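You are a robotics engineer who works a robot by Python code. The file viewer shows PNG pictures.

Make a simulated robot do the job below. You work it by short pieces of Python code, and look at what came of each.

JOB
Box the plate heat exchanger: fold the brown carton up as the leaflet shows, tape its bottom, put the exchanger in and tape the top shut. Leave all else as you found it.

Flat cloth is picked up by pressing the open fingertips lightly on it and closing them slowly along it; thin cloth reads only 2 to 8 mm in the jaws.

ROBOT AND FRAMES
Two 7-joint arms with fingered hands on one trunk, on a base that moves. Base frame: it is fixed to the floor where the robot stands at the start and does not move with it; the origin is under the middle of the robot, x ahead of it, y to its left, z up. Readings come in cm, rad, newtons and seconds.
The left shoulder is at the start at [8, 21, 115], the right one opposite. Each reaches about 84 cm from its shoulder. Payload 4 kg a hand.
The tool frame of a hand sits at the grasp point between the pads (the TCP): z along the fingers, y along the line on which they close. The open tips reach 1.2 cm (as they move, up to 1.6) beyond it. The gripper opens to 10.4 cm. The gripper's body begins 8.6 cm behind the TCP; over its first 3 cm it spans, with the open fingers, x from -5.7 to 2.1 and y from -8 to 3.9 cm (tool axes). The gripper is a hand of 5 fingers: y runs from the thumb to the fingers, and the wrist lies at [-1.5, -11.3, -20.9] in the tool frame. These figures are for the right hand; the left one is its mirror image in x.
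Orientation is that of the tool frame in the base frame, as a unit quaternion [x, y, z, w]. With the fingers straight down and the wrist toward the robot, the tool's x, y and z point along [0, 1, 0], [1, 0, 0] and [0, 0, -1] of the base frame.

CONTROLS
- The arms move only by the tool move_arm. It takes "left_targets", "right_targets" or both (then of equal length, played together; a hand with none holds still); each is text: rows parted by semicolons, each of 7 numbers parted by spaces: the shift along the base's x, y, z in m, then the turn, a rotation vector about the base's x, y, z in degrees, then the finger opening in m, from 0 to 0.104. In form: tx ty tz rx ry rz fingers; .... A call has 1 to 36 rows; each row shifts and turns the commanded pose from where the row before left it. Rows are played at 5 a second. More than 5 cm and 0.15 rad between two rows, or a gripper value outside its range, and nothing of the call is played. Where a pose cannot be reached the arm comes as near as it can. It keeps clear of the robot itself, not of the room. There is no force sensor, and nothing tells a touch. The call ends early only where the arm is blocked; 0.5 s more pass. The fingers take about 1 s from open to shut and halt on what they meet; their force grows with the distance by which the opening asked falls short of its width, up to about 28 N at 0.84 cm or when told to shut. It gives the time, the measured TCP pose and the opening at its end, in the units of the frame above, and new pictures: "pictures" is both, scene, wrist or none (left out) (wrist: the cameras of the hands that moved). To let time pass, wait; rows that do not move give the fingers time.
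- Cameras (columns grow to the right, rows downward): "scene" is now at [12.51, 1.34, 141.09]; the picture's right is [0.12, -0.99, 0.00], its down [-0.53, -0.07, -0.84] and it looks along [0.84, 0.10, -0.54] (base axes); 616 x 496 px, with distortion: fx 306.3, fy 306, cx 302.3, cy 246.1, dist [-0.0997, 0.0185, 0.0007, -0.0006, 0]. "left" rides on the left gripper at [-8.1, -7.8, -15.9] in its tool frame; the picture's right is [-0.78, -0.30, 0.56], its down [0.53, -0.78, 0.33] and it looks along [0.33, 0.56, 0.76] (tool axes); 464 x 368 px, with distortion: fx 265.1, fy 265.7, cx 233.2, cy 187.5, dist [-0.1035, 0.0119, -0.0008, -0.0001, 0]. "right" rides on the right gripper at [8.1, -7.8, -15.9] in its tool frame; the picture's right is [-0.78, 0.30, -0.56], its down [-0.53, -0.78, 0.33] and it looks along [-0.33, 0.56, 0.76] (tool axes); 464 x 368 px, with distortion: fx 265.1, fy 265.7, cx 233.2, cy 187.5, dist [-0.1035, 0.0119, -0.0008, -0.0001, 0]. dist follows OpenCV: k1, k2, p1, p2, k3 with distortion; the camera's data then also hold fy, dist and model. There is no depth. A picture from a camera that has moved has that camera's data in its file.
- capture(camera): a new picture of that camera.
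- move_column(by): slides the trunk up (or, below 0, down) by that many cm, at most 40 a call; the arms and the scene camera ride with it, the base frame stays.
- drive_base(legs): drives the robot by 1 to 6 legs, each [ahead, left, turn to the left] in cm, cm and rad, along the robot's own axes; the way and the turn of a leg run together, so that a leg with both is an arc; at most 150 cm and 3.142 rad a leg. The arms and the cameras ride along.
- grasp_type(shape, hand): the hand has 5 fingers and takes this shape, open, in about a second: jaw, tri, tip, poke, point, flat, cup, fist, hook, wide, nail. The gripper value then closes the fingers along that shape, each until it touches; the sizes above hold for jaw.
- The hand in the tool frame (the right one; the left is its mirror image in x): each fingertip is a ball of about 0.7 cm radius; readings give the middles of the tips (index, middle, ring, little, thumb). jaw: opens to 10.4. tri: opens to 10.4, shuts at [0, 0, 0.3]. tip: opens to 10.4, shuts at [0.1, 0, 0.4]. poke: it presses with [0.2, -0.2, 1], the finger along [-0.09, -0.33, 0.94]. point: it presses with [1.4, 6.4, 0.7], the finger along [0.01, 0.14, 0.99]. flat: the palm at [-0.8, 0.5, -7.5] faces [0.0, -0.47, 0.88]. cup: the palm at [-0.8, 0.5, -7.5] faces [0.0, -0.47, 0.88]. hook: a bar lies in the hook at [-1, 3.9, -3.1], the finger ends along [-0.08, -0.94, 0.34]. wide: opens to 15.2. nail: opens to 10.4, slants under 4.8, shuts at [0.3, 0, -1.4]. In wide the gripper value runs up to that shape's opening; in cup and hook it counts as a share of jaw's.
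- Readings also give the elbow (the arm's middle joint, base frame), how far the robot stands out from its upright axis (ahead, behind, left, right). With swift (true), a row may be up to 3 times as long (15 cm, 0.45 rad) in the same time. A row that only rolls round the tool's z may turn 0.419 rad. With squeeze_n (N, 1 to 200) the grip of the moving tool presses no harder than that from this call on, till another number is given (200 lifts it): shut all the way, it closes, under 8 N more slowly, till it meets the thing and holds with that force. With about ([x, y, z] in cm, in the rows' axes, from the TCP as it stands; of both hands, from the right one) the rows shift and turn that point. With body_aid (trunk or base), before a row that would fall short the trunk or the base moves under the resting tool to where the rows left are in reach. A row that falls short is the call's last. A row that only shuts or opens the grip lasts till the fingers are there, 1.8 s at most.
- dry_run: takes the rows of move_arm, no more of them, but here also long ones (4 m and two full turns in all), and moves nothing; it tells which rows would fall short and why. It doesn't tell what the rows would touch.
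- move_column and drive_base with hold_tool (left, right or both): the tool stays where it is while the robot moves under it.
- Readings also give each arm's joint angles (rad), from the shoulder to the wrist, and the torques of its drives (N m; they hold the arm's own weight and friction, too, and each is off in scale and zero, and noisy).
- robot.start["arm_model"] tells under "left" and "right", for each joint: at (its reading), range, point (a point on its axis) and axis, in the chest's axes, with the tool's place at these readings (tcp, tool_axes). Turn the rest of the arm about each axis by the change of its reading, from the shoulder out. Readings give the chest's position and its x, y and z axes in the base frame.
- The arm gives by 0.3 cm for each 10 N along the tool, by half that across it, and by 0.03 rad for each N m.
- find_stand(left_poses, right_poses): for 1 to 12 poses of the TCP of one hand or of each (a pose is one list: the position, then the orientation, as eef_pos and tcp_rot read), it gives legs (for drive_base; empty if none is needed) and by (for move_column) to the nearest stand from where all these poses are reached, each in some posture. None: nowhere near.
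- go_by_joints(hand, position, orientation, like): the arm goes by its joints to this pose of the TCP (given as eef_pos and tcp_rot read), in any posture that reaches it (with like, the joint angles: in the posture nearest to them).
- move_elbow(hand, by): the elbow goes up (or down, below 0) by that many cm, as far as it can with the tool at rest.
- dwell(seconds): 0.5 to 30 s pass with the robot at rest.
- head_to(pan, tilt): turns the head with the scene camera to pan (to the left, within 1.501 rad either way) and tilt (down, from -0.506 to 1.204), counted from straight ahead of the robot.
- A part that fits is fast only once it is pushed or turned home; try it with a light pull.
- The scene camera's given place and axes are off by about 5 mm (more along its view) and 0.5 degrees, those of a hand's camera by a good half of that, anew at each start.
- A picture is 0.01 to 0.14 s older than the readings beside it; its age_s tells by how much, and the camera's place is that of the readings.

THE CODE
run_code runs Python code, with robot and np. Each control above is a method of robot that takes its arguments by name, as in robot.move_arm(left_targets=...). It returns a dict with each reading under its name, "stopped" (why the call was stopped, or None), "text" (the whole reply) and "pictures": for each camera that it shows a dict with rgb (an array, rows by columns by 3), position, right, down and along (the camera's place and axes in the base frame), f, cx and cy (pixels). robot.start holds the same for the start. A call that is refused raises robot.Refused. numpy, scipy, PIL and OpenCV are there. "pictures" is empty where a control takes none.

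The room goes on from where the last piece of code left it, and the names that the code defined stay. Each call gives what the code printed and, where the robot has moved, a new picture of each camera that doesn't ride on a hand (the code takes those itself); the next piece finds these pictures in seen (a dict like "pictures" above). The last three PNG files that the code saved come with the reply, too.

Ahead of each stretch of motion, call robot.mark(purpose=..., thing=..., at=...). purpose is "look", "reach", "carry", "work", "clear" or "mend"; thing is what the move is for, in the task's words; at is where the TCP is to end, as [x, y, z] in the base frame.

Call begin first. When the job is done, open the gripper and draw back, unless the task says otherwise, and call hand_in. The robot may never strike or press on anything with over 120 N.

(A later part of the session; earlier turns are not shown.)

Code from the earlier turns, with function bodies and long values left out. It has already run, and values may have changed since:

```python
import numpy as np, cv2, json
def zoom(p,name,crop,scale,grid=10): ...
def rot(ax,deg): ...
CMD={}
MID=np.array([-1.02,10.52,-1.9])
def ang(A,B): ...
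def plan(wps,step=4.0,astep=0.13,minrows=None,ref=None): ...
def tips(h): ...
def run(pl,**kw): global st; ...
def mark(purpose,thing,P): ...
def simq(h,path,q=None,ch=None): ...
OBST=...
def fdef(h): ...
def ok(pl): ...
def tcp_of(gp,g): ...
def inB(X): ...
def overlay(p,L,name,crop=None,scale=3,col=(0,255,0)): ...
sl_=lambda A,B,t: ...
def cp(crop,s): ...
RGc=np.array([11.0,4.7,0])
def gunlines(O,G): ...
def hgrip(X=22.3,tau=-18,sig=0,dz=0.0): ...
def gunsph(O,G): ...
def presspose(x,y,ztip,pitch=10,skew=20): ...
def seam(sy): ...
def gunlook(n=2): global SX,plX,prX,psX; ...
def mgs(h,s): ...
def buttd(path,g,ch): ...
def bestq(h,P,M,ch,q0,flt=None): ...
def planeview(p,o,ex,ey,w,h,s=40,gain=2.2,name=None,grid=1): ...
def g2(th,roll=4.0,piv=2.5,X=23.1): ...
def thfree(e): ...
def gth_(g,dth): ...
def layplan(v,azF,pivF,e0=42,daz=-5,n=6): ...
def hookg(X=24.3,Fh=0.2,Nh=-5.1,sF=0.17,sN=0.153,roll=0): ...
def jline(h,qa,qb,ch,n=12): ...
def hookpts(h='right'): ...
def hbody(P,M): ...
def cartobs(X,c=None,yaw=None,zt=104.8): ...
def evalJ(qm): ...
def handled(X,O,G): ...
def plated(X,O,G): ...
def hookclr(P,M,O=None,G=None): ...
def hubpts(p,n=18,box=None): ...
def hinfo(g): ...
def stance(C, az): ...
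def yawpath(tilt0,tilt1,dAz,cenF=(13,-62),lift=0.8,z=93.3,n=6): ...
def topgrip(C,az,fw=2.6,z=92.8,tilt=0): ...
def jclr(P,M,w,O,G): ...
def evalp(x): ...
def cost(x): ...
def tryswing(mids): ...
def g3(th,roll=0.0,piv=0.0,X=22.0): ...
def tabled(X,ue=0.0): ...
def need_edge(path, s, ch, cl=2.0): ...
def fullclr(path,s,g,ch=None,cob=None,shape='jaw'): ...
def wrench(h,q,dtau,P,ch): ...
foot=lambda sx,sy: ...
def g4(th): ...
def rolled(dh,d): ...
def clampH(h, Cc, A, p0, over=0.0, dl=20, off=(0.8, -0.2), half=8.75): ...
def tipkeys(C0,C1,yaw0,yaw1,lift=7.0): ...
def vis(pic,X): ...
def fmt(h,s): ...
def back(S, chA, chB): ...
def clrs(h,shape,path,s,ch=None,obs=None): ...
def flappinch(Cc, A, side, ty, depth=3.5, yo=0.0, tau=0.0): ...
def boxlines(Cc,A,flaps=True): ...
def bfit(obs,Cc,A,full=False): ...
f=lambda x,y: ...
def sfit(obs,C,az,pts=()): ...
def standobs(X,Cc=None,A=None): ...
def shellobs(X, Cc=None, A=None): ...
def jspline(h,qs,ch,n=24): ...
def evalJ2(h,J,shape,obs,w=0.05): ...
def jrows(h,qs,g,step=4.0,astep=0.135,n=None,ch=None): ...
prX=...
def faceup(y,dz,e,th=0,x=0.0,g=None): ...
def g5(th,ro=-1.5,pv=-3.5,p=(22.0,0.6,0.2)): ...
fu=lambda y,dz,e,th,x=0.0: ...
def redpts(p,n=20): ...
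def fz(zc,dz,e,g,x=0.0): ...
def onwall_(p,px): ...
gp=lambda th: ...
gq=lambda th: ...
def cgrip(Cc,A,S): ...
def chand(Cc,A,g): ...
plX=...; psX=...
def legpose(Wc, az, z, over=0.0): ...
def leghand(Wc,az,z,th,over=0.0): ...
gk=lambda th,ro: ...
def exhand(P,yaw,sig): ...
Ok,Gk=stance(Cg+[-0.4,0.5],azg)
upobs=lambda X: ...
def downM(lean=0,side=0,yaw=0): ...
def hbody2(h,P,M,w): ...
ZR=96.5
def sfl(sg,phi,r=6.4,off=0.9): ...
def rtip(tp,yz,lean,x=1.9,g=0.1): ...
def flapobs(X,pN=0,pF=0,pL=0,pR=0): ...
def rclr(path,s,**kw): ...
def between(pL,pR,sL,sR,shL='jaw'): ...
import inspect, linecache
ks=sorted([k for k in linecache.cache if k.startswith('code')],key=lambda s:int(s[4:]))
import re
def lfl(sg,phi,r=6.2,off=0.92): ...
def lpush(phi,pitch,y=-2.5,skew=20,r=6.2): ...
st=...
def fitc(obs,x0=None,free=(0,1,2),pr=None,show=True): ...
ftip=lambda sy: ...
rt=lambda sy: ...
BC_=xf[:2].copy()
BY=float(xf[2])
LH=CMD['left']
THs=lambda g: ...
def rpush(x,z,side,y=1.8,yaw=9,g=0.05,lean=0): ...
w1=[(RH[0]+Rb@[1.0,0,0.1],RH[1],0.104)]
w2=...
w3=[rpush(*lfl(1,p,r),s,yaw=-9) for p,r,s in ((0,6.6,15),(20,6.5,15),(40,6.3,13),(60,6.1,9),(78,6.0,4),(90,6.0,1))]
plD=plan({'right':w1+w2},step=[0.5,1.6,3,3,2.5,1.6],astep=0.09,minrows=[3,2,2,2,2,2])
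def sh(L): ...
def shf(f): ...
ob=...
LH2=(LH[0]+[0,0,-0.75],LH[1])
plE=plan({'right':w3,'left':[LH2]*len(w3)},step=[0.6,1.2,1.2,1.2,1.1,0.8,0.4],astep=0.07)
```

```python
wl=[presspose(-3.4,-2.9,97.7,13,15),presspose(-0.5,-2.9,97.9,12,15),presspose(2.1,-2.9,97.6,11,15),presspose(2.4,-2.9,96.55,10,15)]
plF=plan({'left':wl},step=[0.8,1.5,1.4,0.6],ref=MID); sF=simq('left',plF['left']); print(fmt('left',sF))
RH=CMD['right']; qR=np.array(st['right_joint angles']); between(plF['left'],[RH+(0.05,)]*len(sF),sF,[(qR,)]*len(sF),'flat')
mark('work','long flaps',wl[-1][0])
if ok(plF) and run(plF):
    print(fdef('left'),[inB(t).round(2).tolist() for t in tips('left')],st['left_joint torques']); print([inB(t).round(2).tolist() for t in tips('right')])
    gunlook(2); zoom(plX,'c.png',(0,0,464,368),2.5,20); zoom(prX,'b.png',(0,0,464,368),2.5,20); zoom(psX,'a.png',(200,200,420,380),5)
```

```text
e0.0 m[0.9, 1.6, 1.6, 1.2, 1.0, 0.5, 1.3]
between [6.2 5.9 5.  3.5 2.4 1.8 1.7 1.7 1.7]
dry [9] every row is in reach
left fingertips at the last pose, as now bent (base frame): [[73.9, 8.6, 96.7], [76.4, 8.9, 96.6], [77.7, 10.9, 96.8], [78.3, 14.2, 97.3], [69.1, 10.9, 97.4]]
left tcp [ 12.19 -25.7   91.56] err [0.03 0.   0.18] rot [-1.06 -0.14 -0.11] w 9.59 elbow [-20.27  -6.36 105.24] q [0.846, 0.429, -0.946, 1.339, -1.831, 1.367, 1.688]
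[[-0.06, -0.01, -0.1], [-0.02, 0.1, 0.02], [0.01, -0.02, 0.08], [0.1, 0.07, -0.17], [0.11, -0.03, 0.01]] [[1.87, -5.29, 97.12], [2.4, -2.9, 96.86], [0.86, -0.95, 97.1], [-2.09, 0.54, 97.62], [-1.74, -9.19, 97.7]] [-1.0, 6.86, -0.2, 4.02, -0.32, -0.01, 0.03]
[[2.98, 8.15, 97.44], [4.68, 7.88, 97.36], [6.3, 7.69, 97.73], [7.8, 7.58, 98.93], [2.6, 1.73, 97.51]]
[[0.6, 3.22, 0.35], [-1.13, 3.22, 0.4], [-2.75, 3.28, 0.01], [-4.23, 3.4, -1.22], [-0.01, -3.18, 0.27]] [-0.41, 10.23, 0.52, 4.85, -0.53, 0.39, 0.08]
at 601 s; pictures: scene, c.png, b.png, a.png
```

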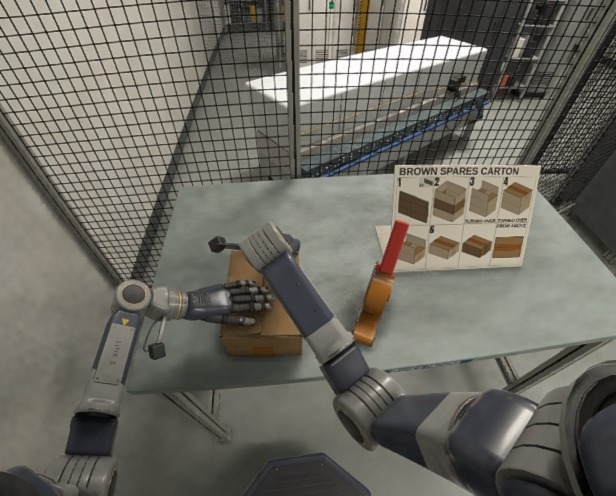

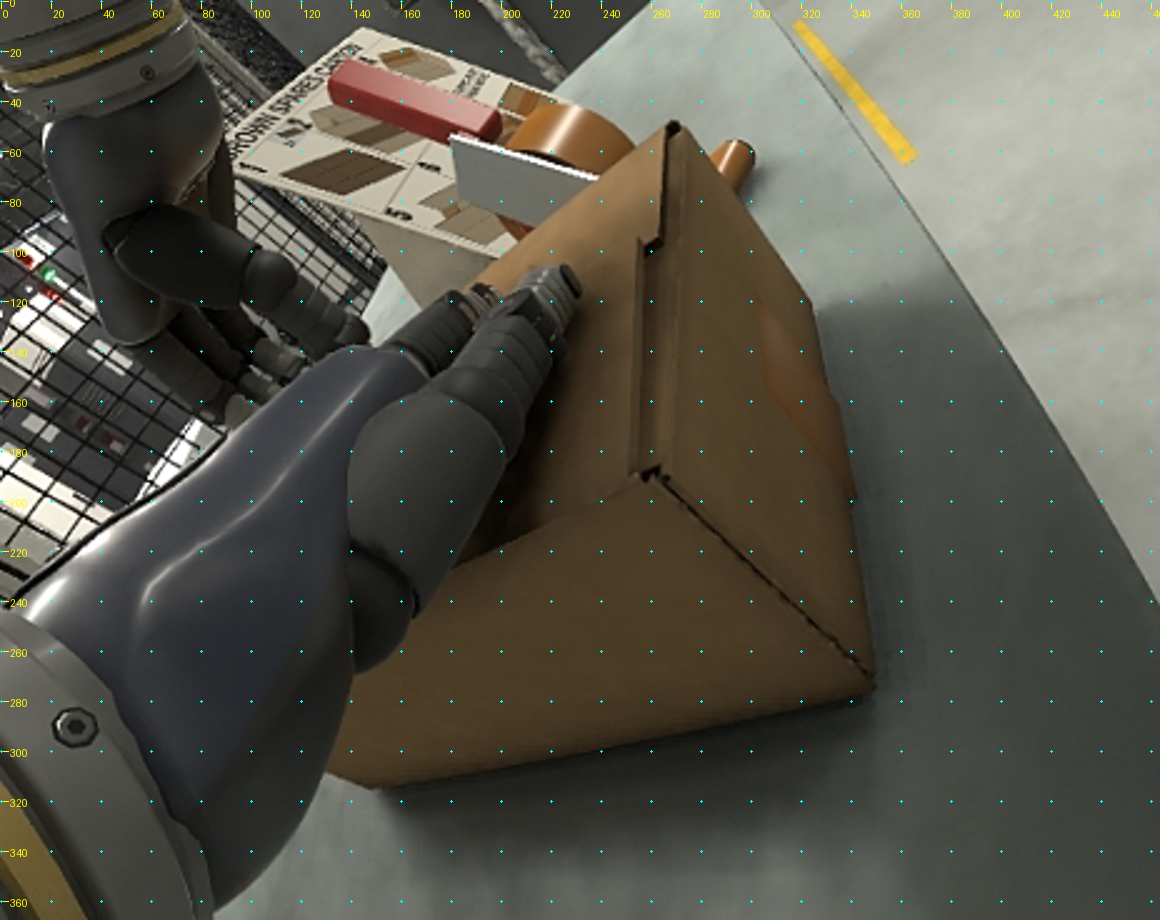

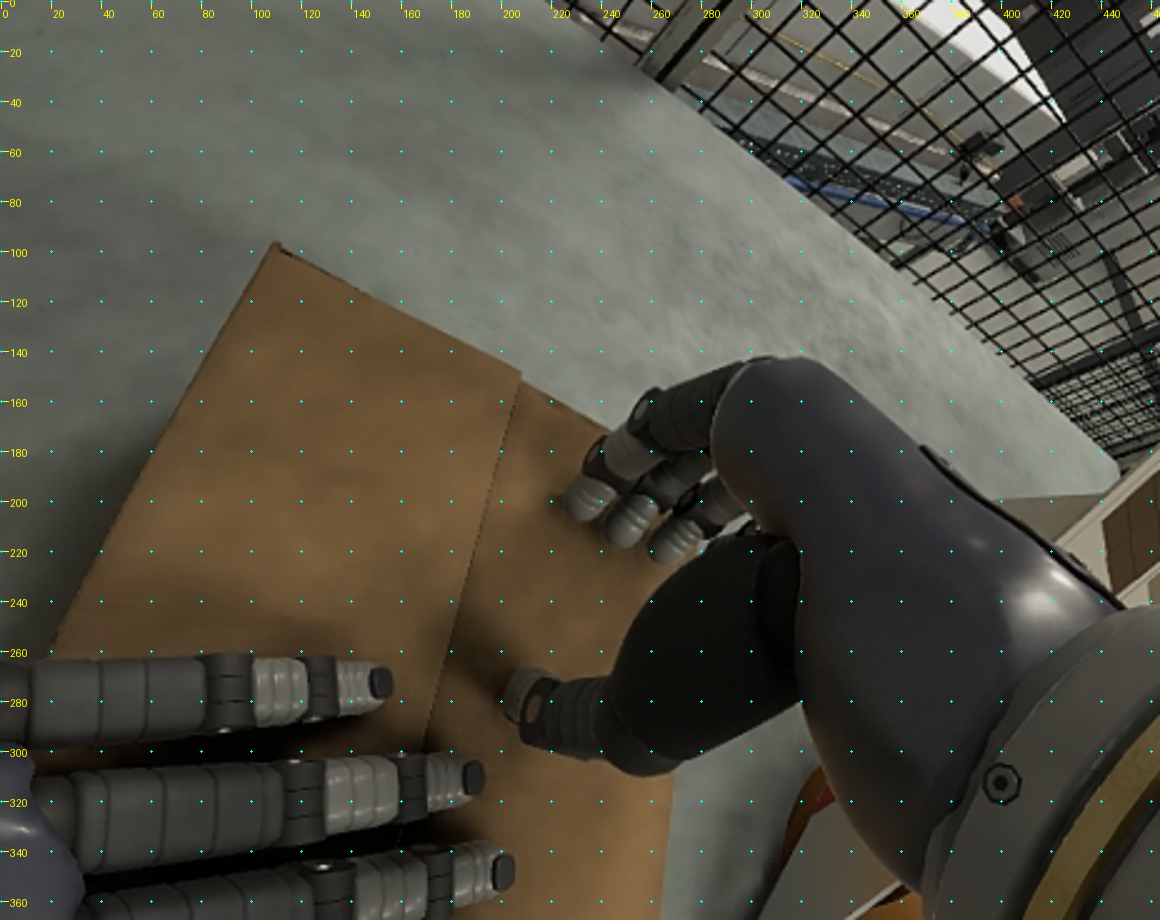

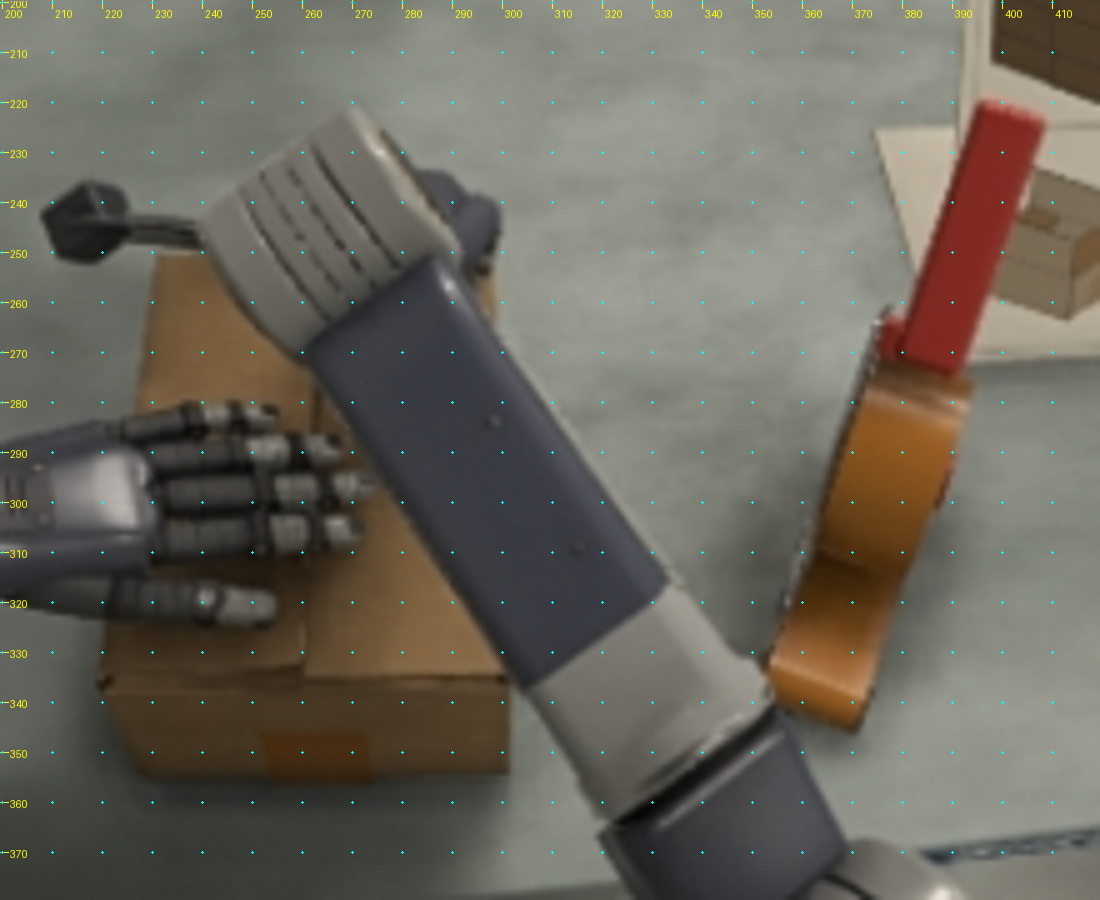

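```python
overlay(psX,gunlines(Ok,Gk),'a.png',(330,205,430,360),7); overlay(plX,gunlines(Ok,Gk),'c.png',(110,0,320,110),5.5)
print(Ok,Gk)
hit=[k for k in ks if 'hgrip(22.1,-18)' in ''.join(linecache.cache[k][2])]; print(hit)
hit2=[k for k in ks if 'gL' in ''.join(linecache.cache[k][2])]; print(hit2)
allk=sorted([k for k in linecache.cache if k.startswith('code')],key=lambda s:int(s[4:]))
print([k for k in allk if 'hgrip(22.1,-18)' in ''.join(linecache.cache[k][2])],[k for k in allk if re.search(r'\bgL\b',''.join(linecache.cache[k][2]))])
```

```text
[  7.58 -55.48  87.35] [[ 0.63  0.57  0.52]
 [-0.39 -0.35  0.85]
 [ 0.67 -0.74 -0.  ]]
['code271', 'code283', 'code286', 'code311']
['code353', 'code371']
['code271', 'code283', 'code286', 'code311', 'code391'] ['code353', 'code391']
at 601 s; pictures: a.png, c.png
```

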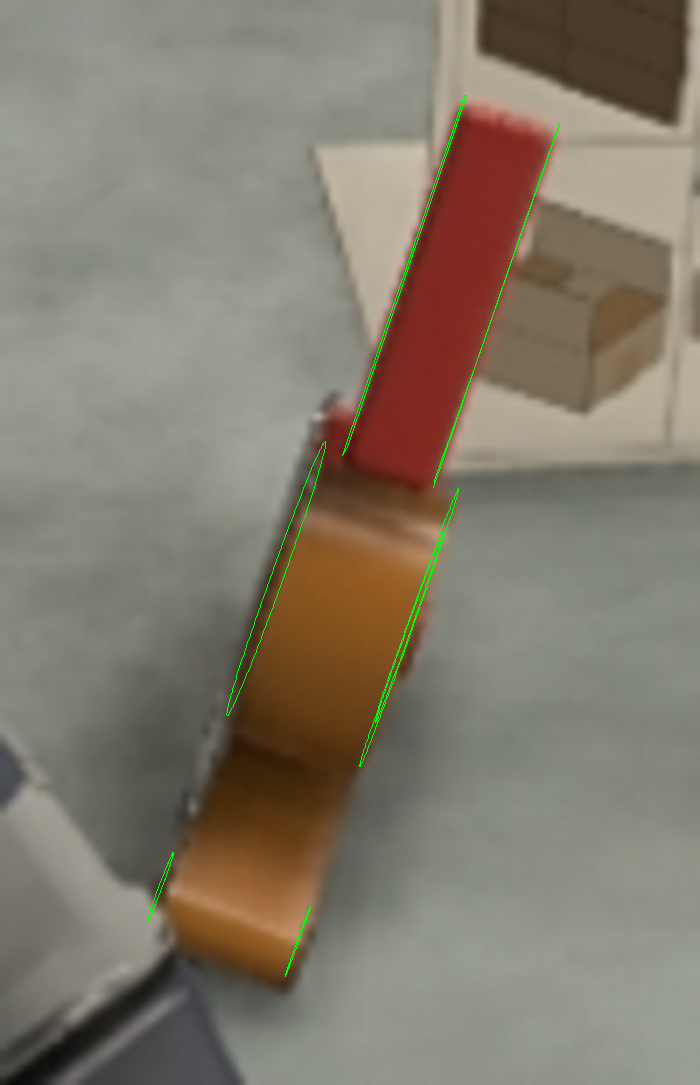

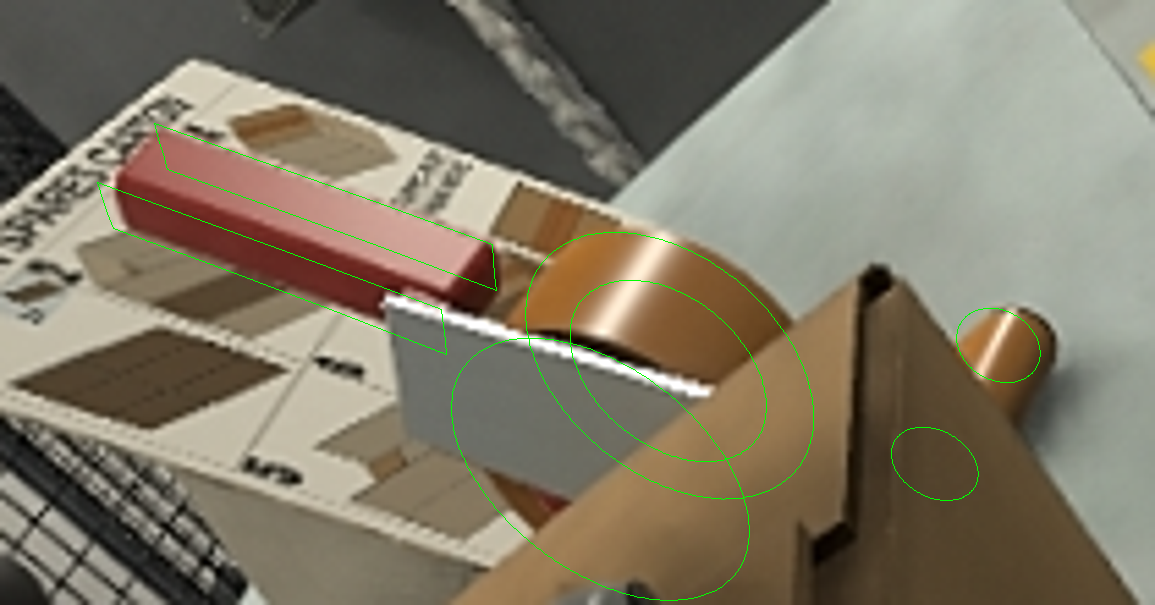

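```python
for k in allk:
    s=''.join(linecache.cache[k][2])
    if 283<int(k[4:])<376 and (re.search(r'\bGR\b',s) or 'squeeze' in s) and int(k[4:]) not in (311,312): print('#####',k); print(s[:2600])
print([k for k in allk if 300<int(k[4:])<356])
```

```text
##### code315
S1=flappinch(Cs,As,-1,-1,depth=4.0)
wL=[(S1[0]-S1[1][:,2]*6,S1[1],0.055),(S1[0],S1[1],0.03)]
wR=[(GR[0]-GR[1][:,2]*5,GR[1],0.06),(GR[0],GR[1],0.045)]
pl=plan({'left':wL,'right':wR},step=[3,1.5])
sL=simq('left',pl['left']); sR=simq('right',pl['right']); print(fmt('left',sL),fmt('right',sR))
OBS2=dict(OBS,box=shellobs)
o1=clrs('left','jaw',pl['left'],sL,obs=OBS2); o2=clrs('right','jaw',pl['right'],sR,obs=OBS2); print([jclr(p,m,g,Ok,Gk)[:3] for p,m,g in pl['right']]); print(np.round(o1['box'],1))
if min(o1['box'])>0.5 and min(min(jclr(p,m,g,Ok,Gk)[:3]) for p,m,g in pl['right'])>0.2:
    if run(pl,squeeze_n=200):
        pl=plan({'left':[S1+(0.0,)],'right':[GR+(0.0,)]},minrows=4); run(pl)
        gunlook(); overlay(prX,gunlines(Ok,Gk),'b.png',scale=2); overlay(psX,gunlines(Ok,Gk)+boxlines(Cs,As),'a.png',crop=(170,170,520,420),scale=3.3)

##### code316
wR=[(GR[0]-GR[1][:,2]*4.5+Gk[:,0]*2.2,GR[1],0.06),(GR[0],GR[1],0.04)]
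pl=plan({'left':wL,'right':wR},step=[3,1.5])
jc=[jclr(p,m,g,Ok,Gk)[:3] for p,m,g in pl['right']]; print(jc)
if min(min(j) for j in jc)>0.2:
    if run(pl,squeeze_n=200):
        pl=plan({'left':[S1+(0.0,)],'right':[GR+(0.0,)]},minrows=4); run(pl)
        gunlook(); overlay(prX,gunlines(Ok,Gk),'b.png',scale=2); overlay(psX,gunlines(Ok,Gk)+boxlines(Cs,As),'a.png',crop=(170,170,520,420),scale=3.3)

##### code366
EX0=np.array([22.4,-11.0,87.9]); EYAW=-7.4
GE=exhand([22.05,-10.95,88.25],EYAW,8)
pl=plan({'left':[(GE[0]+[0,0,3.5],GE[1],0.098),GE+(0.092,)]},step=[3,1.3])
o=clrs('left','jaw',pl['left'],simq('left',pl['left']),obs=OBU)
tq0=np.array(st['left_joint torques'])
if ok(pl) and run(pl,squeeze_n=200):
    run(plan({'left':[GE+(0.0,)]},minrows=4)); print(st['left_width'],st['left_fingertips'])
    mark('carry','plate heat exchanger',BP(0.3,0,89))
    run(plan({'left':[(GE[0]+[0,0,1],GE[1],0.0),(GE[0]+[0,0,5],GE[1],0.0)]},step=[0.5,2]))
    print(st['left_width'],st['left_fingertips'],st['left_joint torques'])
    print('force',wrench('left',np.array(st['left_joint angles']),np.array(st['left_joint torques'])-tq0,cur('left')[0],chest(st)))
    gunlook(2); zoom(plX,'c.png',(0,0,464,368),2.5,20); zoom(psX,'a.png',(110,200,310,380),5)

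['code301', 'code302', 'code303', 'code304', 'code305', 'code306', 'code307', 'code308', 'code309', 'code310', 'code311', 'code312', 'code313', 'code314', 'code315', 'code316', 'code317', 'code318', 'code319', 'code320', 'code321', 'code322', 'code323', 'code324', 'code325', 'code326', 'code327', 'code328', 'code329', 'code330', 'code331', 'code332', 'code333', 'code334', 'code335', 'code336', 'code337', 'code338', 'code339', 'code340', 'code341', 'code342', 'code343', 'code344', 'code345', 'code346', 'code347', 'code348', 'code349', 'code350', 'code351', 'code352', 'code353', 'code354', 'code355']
at 601 s; pictures: none, as the robot has not moved
```

```python
def closedobs(X,c=None,yaw=None):
    c=BC_ if c is None else c; yaw=BY if yaw is None else yaw
    L=(X-np.r_[c,91.4])@rot('z',yaw); d=np.abs(L)-[8.75,12.15,5.4]; return np.linalg.norm(np.maximum(d,0),axis=1)+np.minimum(d.max(1),0)
a7=cp((330,205),7); c5=cp((110,0),5.5)
Ck,azk=sfit([(psX,'handle',[a7(*x) for x in ((463,106),(420,225),(355,440),(553,135),(495,305),(440,465),(510,113))]),(psX,'roll',[a7(*x) for x in ((445,530),(400,650),(365,750),(300,530),(240,705))]),(psX,'roller',[a7(*x) for x in ((175,940),(230,968),(285,985))]),
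   (plX,'handle',[c5(*x) for x in ((160,128),(320,181),(480,236),(118,180),(125,218),(250,266),(370,311))]),(plX,'roll',[c5(*x) for x in ((600,233),(680,240),(770,295))]),(plX,'roller',[c5(*x) for x in ((1020,308),(1055,335),(1030,405))])],(Ok+Gk@RGc)[:2],-31.6)
print((Ok+Gk@RGc).round(2))
Ok,Gk=stance(Ck,azk); GSK=gunsph(Ok,Gk)
GR=tcp_of((Ok,Gk),hgrip(22.1,-18)); upR=(GR[0]-GR[1][:,2]*8.5+[-0.5,0,10],GR[1]); SR=CMD['right']
print(GR[0],upR[0],GR[1].round(2),ang(SR[1],GR[1]))
wR=[(SR[0]+[0,-0.5,3.5],sl_(SR[1],GR[1],0.03),0.05),(SR[0]*0.7+upR[0]*0.3+[-1,0,9],sl_(SR[1],GR[1],0.4),0.06),(SR[0]*0.25+upR[0]*0.75+[-1.5,0,6],sl_(SR[1],GR[1],0.82),0.065),(GR[0]-GR[1][:,2]*7+Gk[:,0]*4.5+[0,0,1],GR[1],0.065),(GR[0]-GR[1][:,2]*4.5+Gk[:,0]*2.2,GR[1],0.06)]
plG=plan({'right':wR},step=[2,4,4,3.5,2.5],astep=0.13); sG=simq('right',plG['right']); print(len(sG),fmt('right',sG),sG[-1][0])
OBC={'box':closedobs,'leaf':OBST['leaflet'],'table':OBST['table']}
o=clrs('right','jaw',plG['right'],sG,obs=OBC); print(np.round(o['gun'],1),np.round(o['leaf'],1))
LH=CMD['left']; qL=np.array(st['left_joint angles']); between([LH]*len(sG),plG['right'],[(qL,)]*len(sG),sG,'flat'); print(ok(plG))
print([np.round(jclr(p,m,g,Ok,Gk)[:3],1).tolist() for p,m,g in plG['right'][-6:]])
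```

```text
[ 16.8  -61.19 -31.78] [ 0.1 -0.2 -1.3 -0.5 -1.  -0.8  0.2 -0.3 -0.7 -0.4 -1.6 -1.7 -0.5  0.1  0.4 -1.2 -1.1 -0.7 -2.  -0.6 -0.6 -0.7 -0.9 -0.7  0.1 -0.4  0.7  0.4]
[ 17.2  -61.4   91.28]
[ 21.38 -64.03 101.87] [ 15.18 -70.01 109.86] [[ 0.36  0.65  0.67]
 [-0.58 -0.4   0.7 ]
 [ 0.73 -0.64  0.24]] 2.0788404569861623
21 e0.0 m[1.3, 1.3, 1.6, 0.5, 1.6, 0.4, 2.0] [-0.17  0.13  0.99  1.46  1.26 -1.12  0.78]
right {'box': (1.3, 0), 'leaf': (10.2, 20), 'table': (8.3, 20), 'gun': (2.3, 16)}
[18.8 19.  18.5 17.2 15.5 13.7 12.  10.4  8.9  7.7  6.7  6.   5.8  5.6  5.2  3.7  2.3  3.3  4.4  4.2  2.7] [28.1 28.1 27.3 26.3 25.3 24.3 23.3 22.5 21.9 21.5 21.2 21.  20.7 20.2 19.6 18.  15.3 12.5 10.8 10.3 10.2]
between [ 2.4  3.7  5.3  7.3  9.6 11.8 13.9 15.6 17.3 19.1 21.  23.  25.1 27.1 29.  30.  30.  30.  30.  30.  30. ]
dry [21] every row is in reach
right fingertips at the last pose, as now bent (base frame): [[95.7, -20.8, 100.8], [94.8, -20.1, 99.5], [93.8, -19.7, 98.1], [92.6, -20.2, 96.8], [90.5, -19.7, 104.4]]
True
[[3.9, 8.2, 8.9], [2.2, 8.2, 7.4], [3.3, 8.9, 6.5], [4.4, 8.7, 5.7], [4.0, 7.7, 4.6], [2.7, 5.6, 2.5]]
at 601 s; pictures: scene
```

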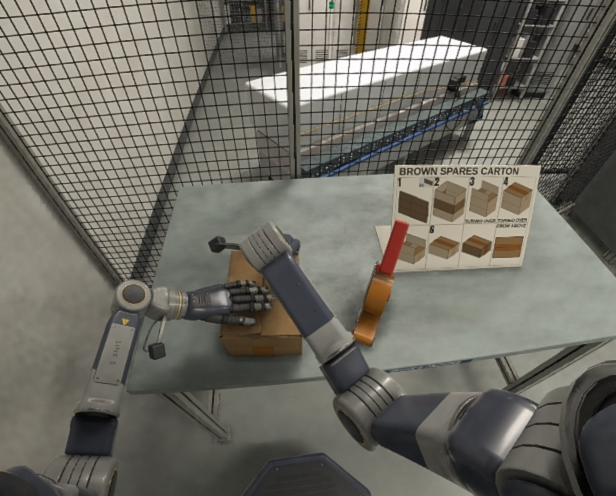

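```python
Ck=np.array([17.0,-61.3]); azk=-31.7; Ok,Gk=stance(Ck,azk); GSK=gunsph(Ok,Gk)
GR=tcp_of((Ok,Gk),hgrip(22.1,-18)); upR=(GR[0]-GR[1][:,2]*8.5+[-0.5,0,10],GR[1])
wR=[(SR[0]+[0,-0.5,3.5],sl_(SR[1],GR[1],0.03),0.05),(SR[0]*0.7+upR[0]*0.3+[-2,0,9],sl_(SR[1],GR[1],0.4),0.06),(SR[0]*0.2+upR[0]*0.8+[-3.0,0,6],sl_(SR[1],GR[1],0.85),0.06),(GR[0]-GR[1][:,2]*8.5+Gk[:,0]*4.5+[0,0,0.5],GR[1],0.06),(GR[0]-GR[1][:,2]*4.5+Gk[:,0]*2.2,GR[1],0.06)]
plG=plan({'right':wR},step=[2,4,4,3.5,2.5],astep=0.13); sG=simq('right',plG['right']); print(len(sG),fmt('right',sG),sG[-1][0])
o=clrs('right','jaw',plG['right'],sG,obs=OBC); print(np.round(o['gun'],1))
if min(o['gun'][:-1])>3.2 and ok(plG):
    mark('reach','tape gun',GR[0]); run(plG)
    print(fdef('left'),[inB(t).round(2).tolist() for t in tips('left')],st['left_joint torques'])
    gunlook(2); overlay(prX,gunlines(Ok,Gk),'b.png',scale=2.5); zoom(plX,'c.png',(0,0,464,368),2.5,20); zoom(psX,'a.png',(200,200,420,380),5)
```

```text
23 e0.0 m[1.3, 1.2, 1.6, 0.5, 1.6, 0.4, 1.9] [-0.16  0.15  0.99  1.45  1.25 -1.13  0.78]
right {'box': (1.3, 0), 'leaf': (10.0, 22), 'table': (8.3, 22), 'gun': (2.7, 22)}
[18.8 19.  18.5 17.2 15.5 13.8 12.1 10.6  9.4  8.3  7.6  7.3  7.2  7.3  7.1  7.   6.1  4.8  4.5  5.2  5.8  4.7  2.7]
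dry [23] every row is in reach
right fingertips at the last pose, as now bent (base frame): [[95.9, -20.8, 100.8], [95.0, -20.0, 99.6], [94.0, -19.7, 98.2], [92.9, -20.2, 96.8], [90.7, -19.7, 104.4]]
right tcp [ 19.65 -68.18 102.23] err [-0.3  -0.03 -0.05] rot [-0.08 -0.1   0.4 ] w 5.94 elbow [-22.66 -55.65 102.79] q [-0.176, 0.147, 1.016, 1.449, 1.251, -1.152, 0.77]
[[-0.05, 0.08, 0.04], [0.11, 0.15, -0.21], [-0.01, -0.02, -0.08], [0.1, 0.07, -0.17], [-0.03, 0.05, 0.04]] [[2.03, -5.13, 97.13], [2.54, -2.63, 97.23], [0.97, -0.84, 97.37], [-2.01, 0.66, 97.73], [-1.53, -9.18, 97.83]] [-0.81, 7.71, -0.66, 3.93, -0.5, 0.3, -0.06]
[[0.57, 3.66, 0.43], [-1.12, 3.74, 0.39], [-2.8, 3.71, -0.04], [-4.17, 4.0, -1.14], [0.02, -3.93, 0.35]] [0.06, 5.67, 0.32, 6.78, 1.02, 0.07, 0.03]
at 606 s; pictures: scene, b.png, c.png, a.png
```

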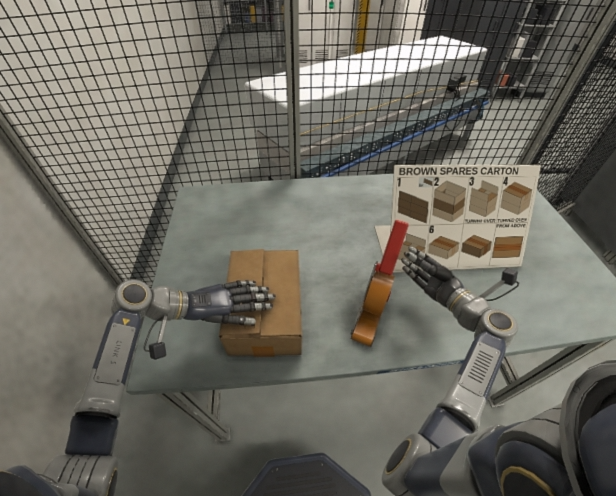

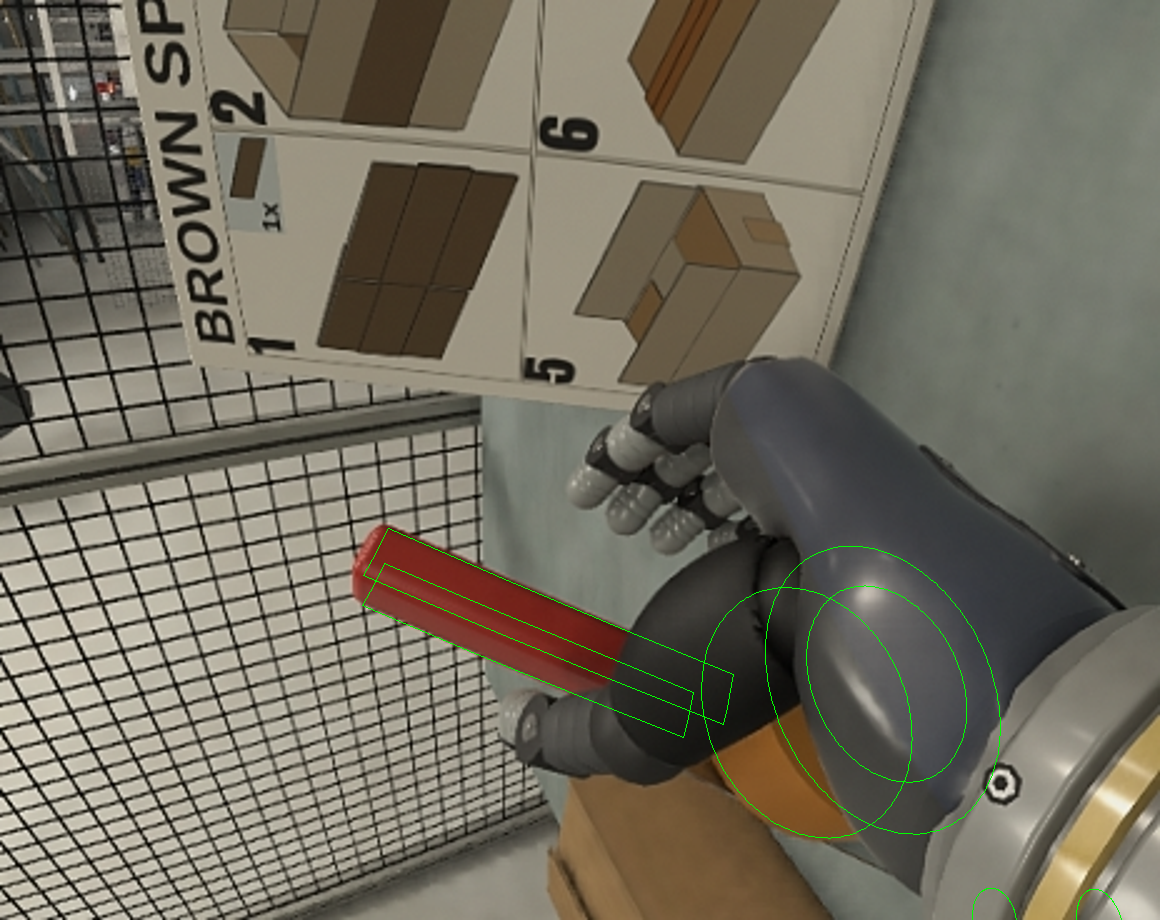

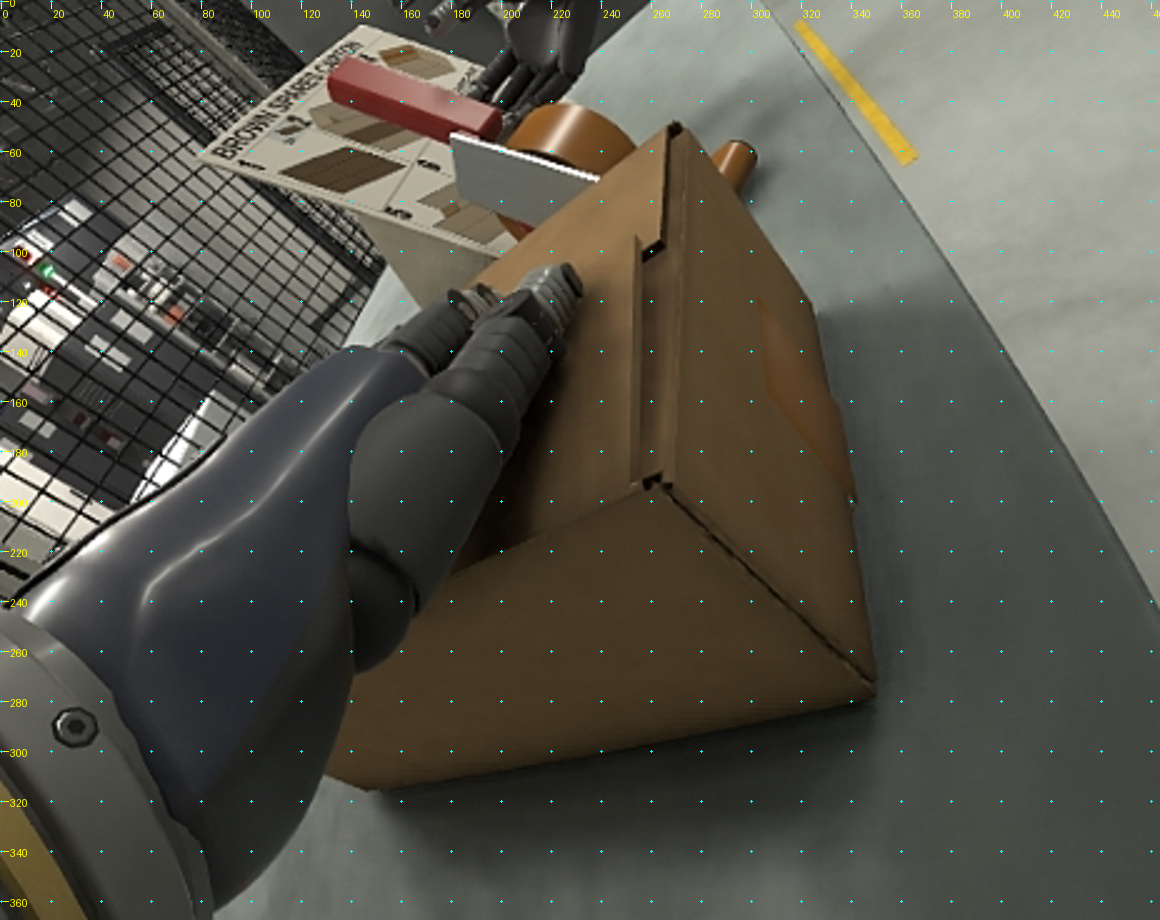

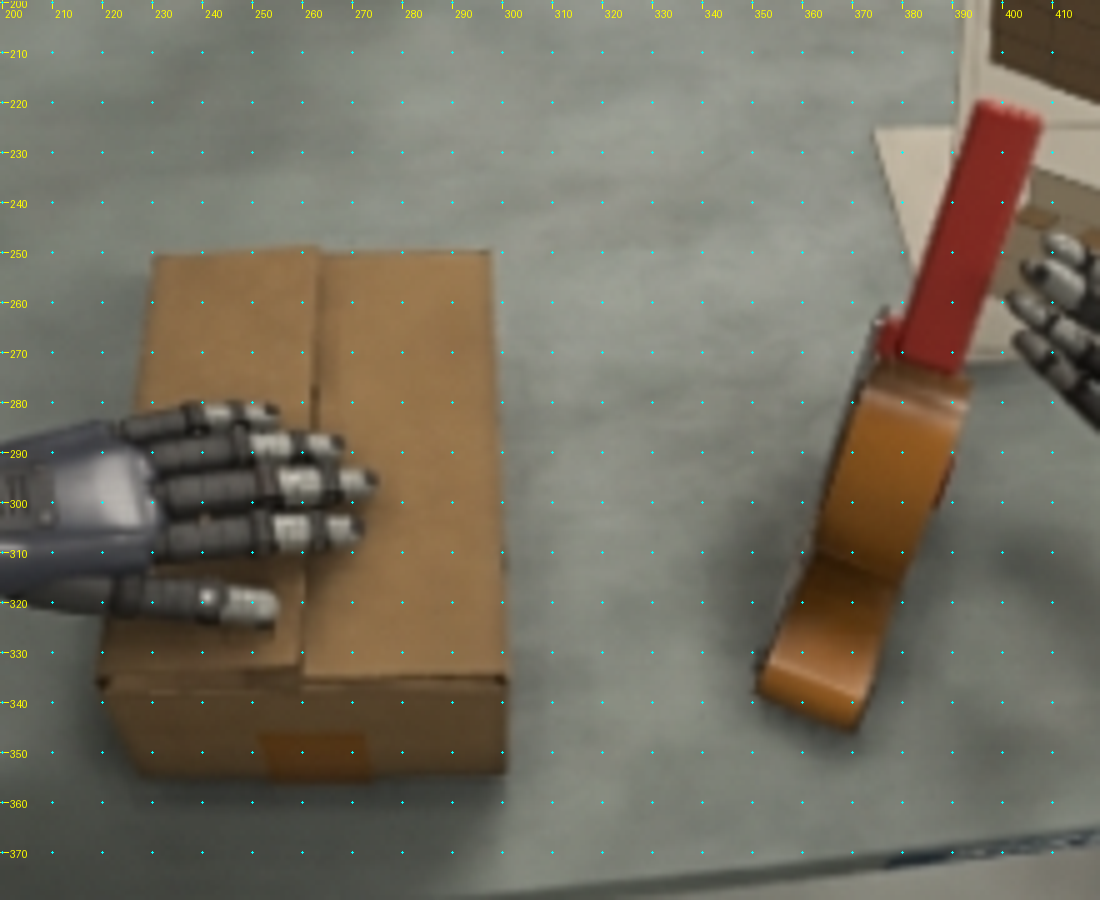

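```python
plG=plan({'right':[(GR[0],GR[1],0.04)]},step=1.4)
if run(plG,squeeze_n=200):
    run(plan({'right':[GR+(0.0,)]},minrows=4)); gunlook(2); print(st['right_width'])
    overlay(prX,gunlines(Ok,Gk),'b.png',scale=2.5); overlay(psX,gunlines(Ok,Gk),'a.png',(330,205,450,360),6)
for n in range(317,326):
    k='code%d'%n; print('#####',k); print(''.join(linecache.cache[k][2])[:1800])
```

```text
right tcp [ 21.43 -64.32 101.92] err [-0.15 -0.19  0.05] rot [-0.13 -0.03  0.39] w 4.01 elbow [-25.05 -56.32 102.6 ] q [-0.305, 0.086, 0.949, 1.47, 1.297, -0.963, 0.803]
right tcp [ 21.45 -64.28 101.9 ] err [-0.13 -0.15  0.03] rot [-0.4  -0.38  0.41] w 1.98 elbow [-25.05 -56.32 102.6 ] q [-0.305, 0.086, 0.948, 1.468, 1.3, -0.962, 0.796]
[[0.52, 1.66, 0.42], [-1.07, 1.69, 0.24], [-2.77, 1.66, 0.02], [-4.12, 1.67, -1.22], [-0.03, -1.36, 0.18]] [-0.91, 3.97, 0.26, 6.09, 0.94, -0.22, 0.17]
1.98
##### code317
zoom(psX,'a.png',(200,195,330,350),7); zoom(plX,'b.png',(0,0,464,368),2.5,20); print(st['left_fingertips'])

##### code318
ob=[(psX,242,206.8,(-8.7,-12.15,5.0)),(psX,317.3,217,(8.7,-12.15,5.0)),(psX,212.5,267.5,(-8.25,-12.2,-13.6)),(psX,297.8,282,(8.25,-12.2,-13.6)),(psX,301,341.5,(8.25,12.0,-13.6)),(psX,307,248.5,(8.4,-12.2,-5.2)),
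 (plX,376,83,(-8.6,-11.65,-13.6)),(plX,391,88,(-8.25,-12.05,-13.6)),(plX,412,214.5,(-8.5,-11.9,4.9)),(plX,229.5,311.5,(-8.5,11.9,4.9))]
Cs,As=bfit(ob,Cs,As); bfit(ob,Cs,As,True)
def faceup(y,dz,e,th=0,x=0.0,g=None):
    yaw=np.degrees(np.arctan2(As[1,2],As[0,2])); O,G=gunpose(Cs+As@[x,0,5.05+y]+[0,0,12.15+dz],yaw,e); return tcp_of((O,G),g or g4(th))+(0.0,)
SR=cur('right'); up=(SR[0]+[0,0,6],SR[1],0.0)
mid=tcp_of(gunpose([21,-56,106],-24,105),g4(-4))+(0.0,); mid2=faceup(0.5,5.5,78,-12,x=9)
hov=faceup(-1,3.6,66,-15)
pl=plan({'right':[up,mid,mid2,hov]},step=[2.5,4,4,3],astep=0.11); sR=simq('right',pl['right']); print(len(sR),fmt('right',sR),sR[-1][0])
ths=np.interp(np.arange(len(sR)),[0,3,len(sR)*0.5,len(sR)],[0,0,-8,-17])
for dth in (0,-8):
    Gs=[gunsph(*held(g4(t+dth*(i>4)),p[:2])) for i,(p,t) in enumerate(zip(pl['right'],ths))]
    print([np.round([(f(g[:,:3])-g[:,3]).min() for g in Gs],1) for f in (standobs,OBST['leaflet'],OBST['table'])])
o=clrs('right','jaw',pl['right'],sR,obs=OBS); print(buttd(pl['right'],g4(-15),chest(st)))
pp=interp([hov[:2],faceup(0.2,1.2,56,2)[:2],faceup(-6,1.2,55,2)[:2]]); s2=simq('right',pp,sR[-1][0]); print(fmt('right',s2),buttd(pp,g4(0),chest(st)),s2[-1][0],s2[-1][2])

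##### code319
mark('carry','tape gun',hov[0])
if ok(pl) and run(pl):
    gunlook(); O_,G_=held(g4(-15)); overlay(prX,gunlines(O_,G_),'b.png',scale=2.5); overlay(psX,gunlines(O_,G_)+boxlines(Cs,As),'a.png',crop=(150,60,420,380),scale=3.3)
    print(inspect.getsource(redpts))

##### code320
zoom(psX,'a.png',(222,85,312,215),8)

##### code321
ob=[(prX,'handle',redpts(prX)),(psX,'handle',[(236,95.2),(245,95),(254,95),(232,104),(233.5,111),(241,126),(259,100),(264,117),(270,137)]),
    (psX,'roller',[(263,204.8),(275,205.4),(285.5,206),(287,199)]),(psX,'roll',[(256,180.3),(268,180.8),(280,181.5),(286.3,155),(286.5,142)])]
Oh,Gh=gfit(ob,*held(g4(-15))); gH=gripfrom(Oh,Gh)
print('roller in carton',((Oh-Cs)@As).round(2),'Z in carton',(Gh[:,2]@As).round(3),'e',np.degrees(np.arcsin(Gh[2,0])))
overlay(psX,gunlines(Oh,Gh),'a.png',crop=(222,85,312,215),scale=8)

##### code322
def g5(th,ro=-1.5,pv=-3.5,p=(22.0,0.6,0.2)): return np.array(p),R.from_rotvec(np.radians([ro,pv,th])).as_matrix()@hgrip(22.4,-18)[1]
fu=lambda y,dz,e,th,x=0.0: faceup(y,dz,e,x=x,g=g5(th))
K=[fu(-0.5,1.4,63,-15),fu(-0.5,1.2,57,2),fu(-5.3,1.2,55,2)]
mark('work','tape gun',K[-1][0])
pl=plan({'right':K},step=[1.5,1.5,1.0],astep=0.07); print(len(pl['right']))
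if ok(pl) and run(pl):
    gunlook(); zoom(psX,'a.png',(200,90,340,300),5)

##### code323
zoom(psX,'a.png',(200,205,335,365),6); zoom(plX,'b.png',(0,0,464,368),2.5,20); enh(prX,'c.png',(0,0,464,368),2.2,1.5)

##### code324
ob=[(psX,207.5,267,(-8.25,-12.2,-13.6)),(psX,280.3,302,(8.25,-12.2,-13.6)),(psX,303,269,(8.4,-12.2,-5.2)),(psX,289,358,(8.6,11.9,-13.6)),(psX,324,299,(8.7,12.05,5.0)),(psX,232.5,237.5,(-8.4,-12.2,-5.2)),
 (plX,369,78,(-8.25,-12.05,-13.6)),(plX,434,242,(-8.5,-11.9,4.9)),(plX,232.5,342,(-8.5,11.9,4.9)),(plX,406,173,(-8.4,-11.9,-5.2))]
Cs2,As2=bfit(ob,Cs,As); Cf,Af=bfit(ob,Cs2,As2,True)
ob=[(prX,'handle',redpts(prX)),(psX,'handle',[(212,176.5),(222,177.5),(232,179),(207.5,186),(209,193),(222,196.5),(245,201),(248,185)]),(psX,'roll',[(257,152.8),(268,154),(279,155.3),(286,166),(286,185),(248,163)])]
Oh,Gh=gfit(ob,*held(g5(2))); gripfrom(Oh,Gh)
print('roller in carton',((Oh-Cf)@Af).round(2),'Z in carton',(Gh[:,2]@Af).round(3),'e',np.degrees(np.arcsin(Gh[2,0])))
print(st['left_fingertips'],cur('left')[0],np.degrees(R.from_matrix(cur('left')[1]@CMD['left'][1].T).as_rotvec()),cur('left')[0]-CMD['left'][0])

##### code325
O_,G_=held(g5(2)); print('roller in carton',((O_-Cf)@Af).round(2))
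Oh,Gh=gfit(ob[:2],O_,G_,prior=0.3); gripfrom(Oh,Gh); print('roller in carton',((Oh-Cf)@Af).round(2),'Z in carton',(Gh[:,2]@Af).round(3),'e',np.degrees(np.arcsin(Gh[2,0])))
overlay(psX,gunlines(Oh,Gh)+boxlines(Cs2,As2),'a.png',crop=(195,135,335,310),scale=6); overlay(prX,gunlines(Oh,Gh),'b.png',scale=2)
at 609 s; pictures: scene, b.png, a.png
```

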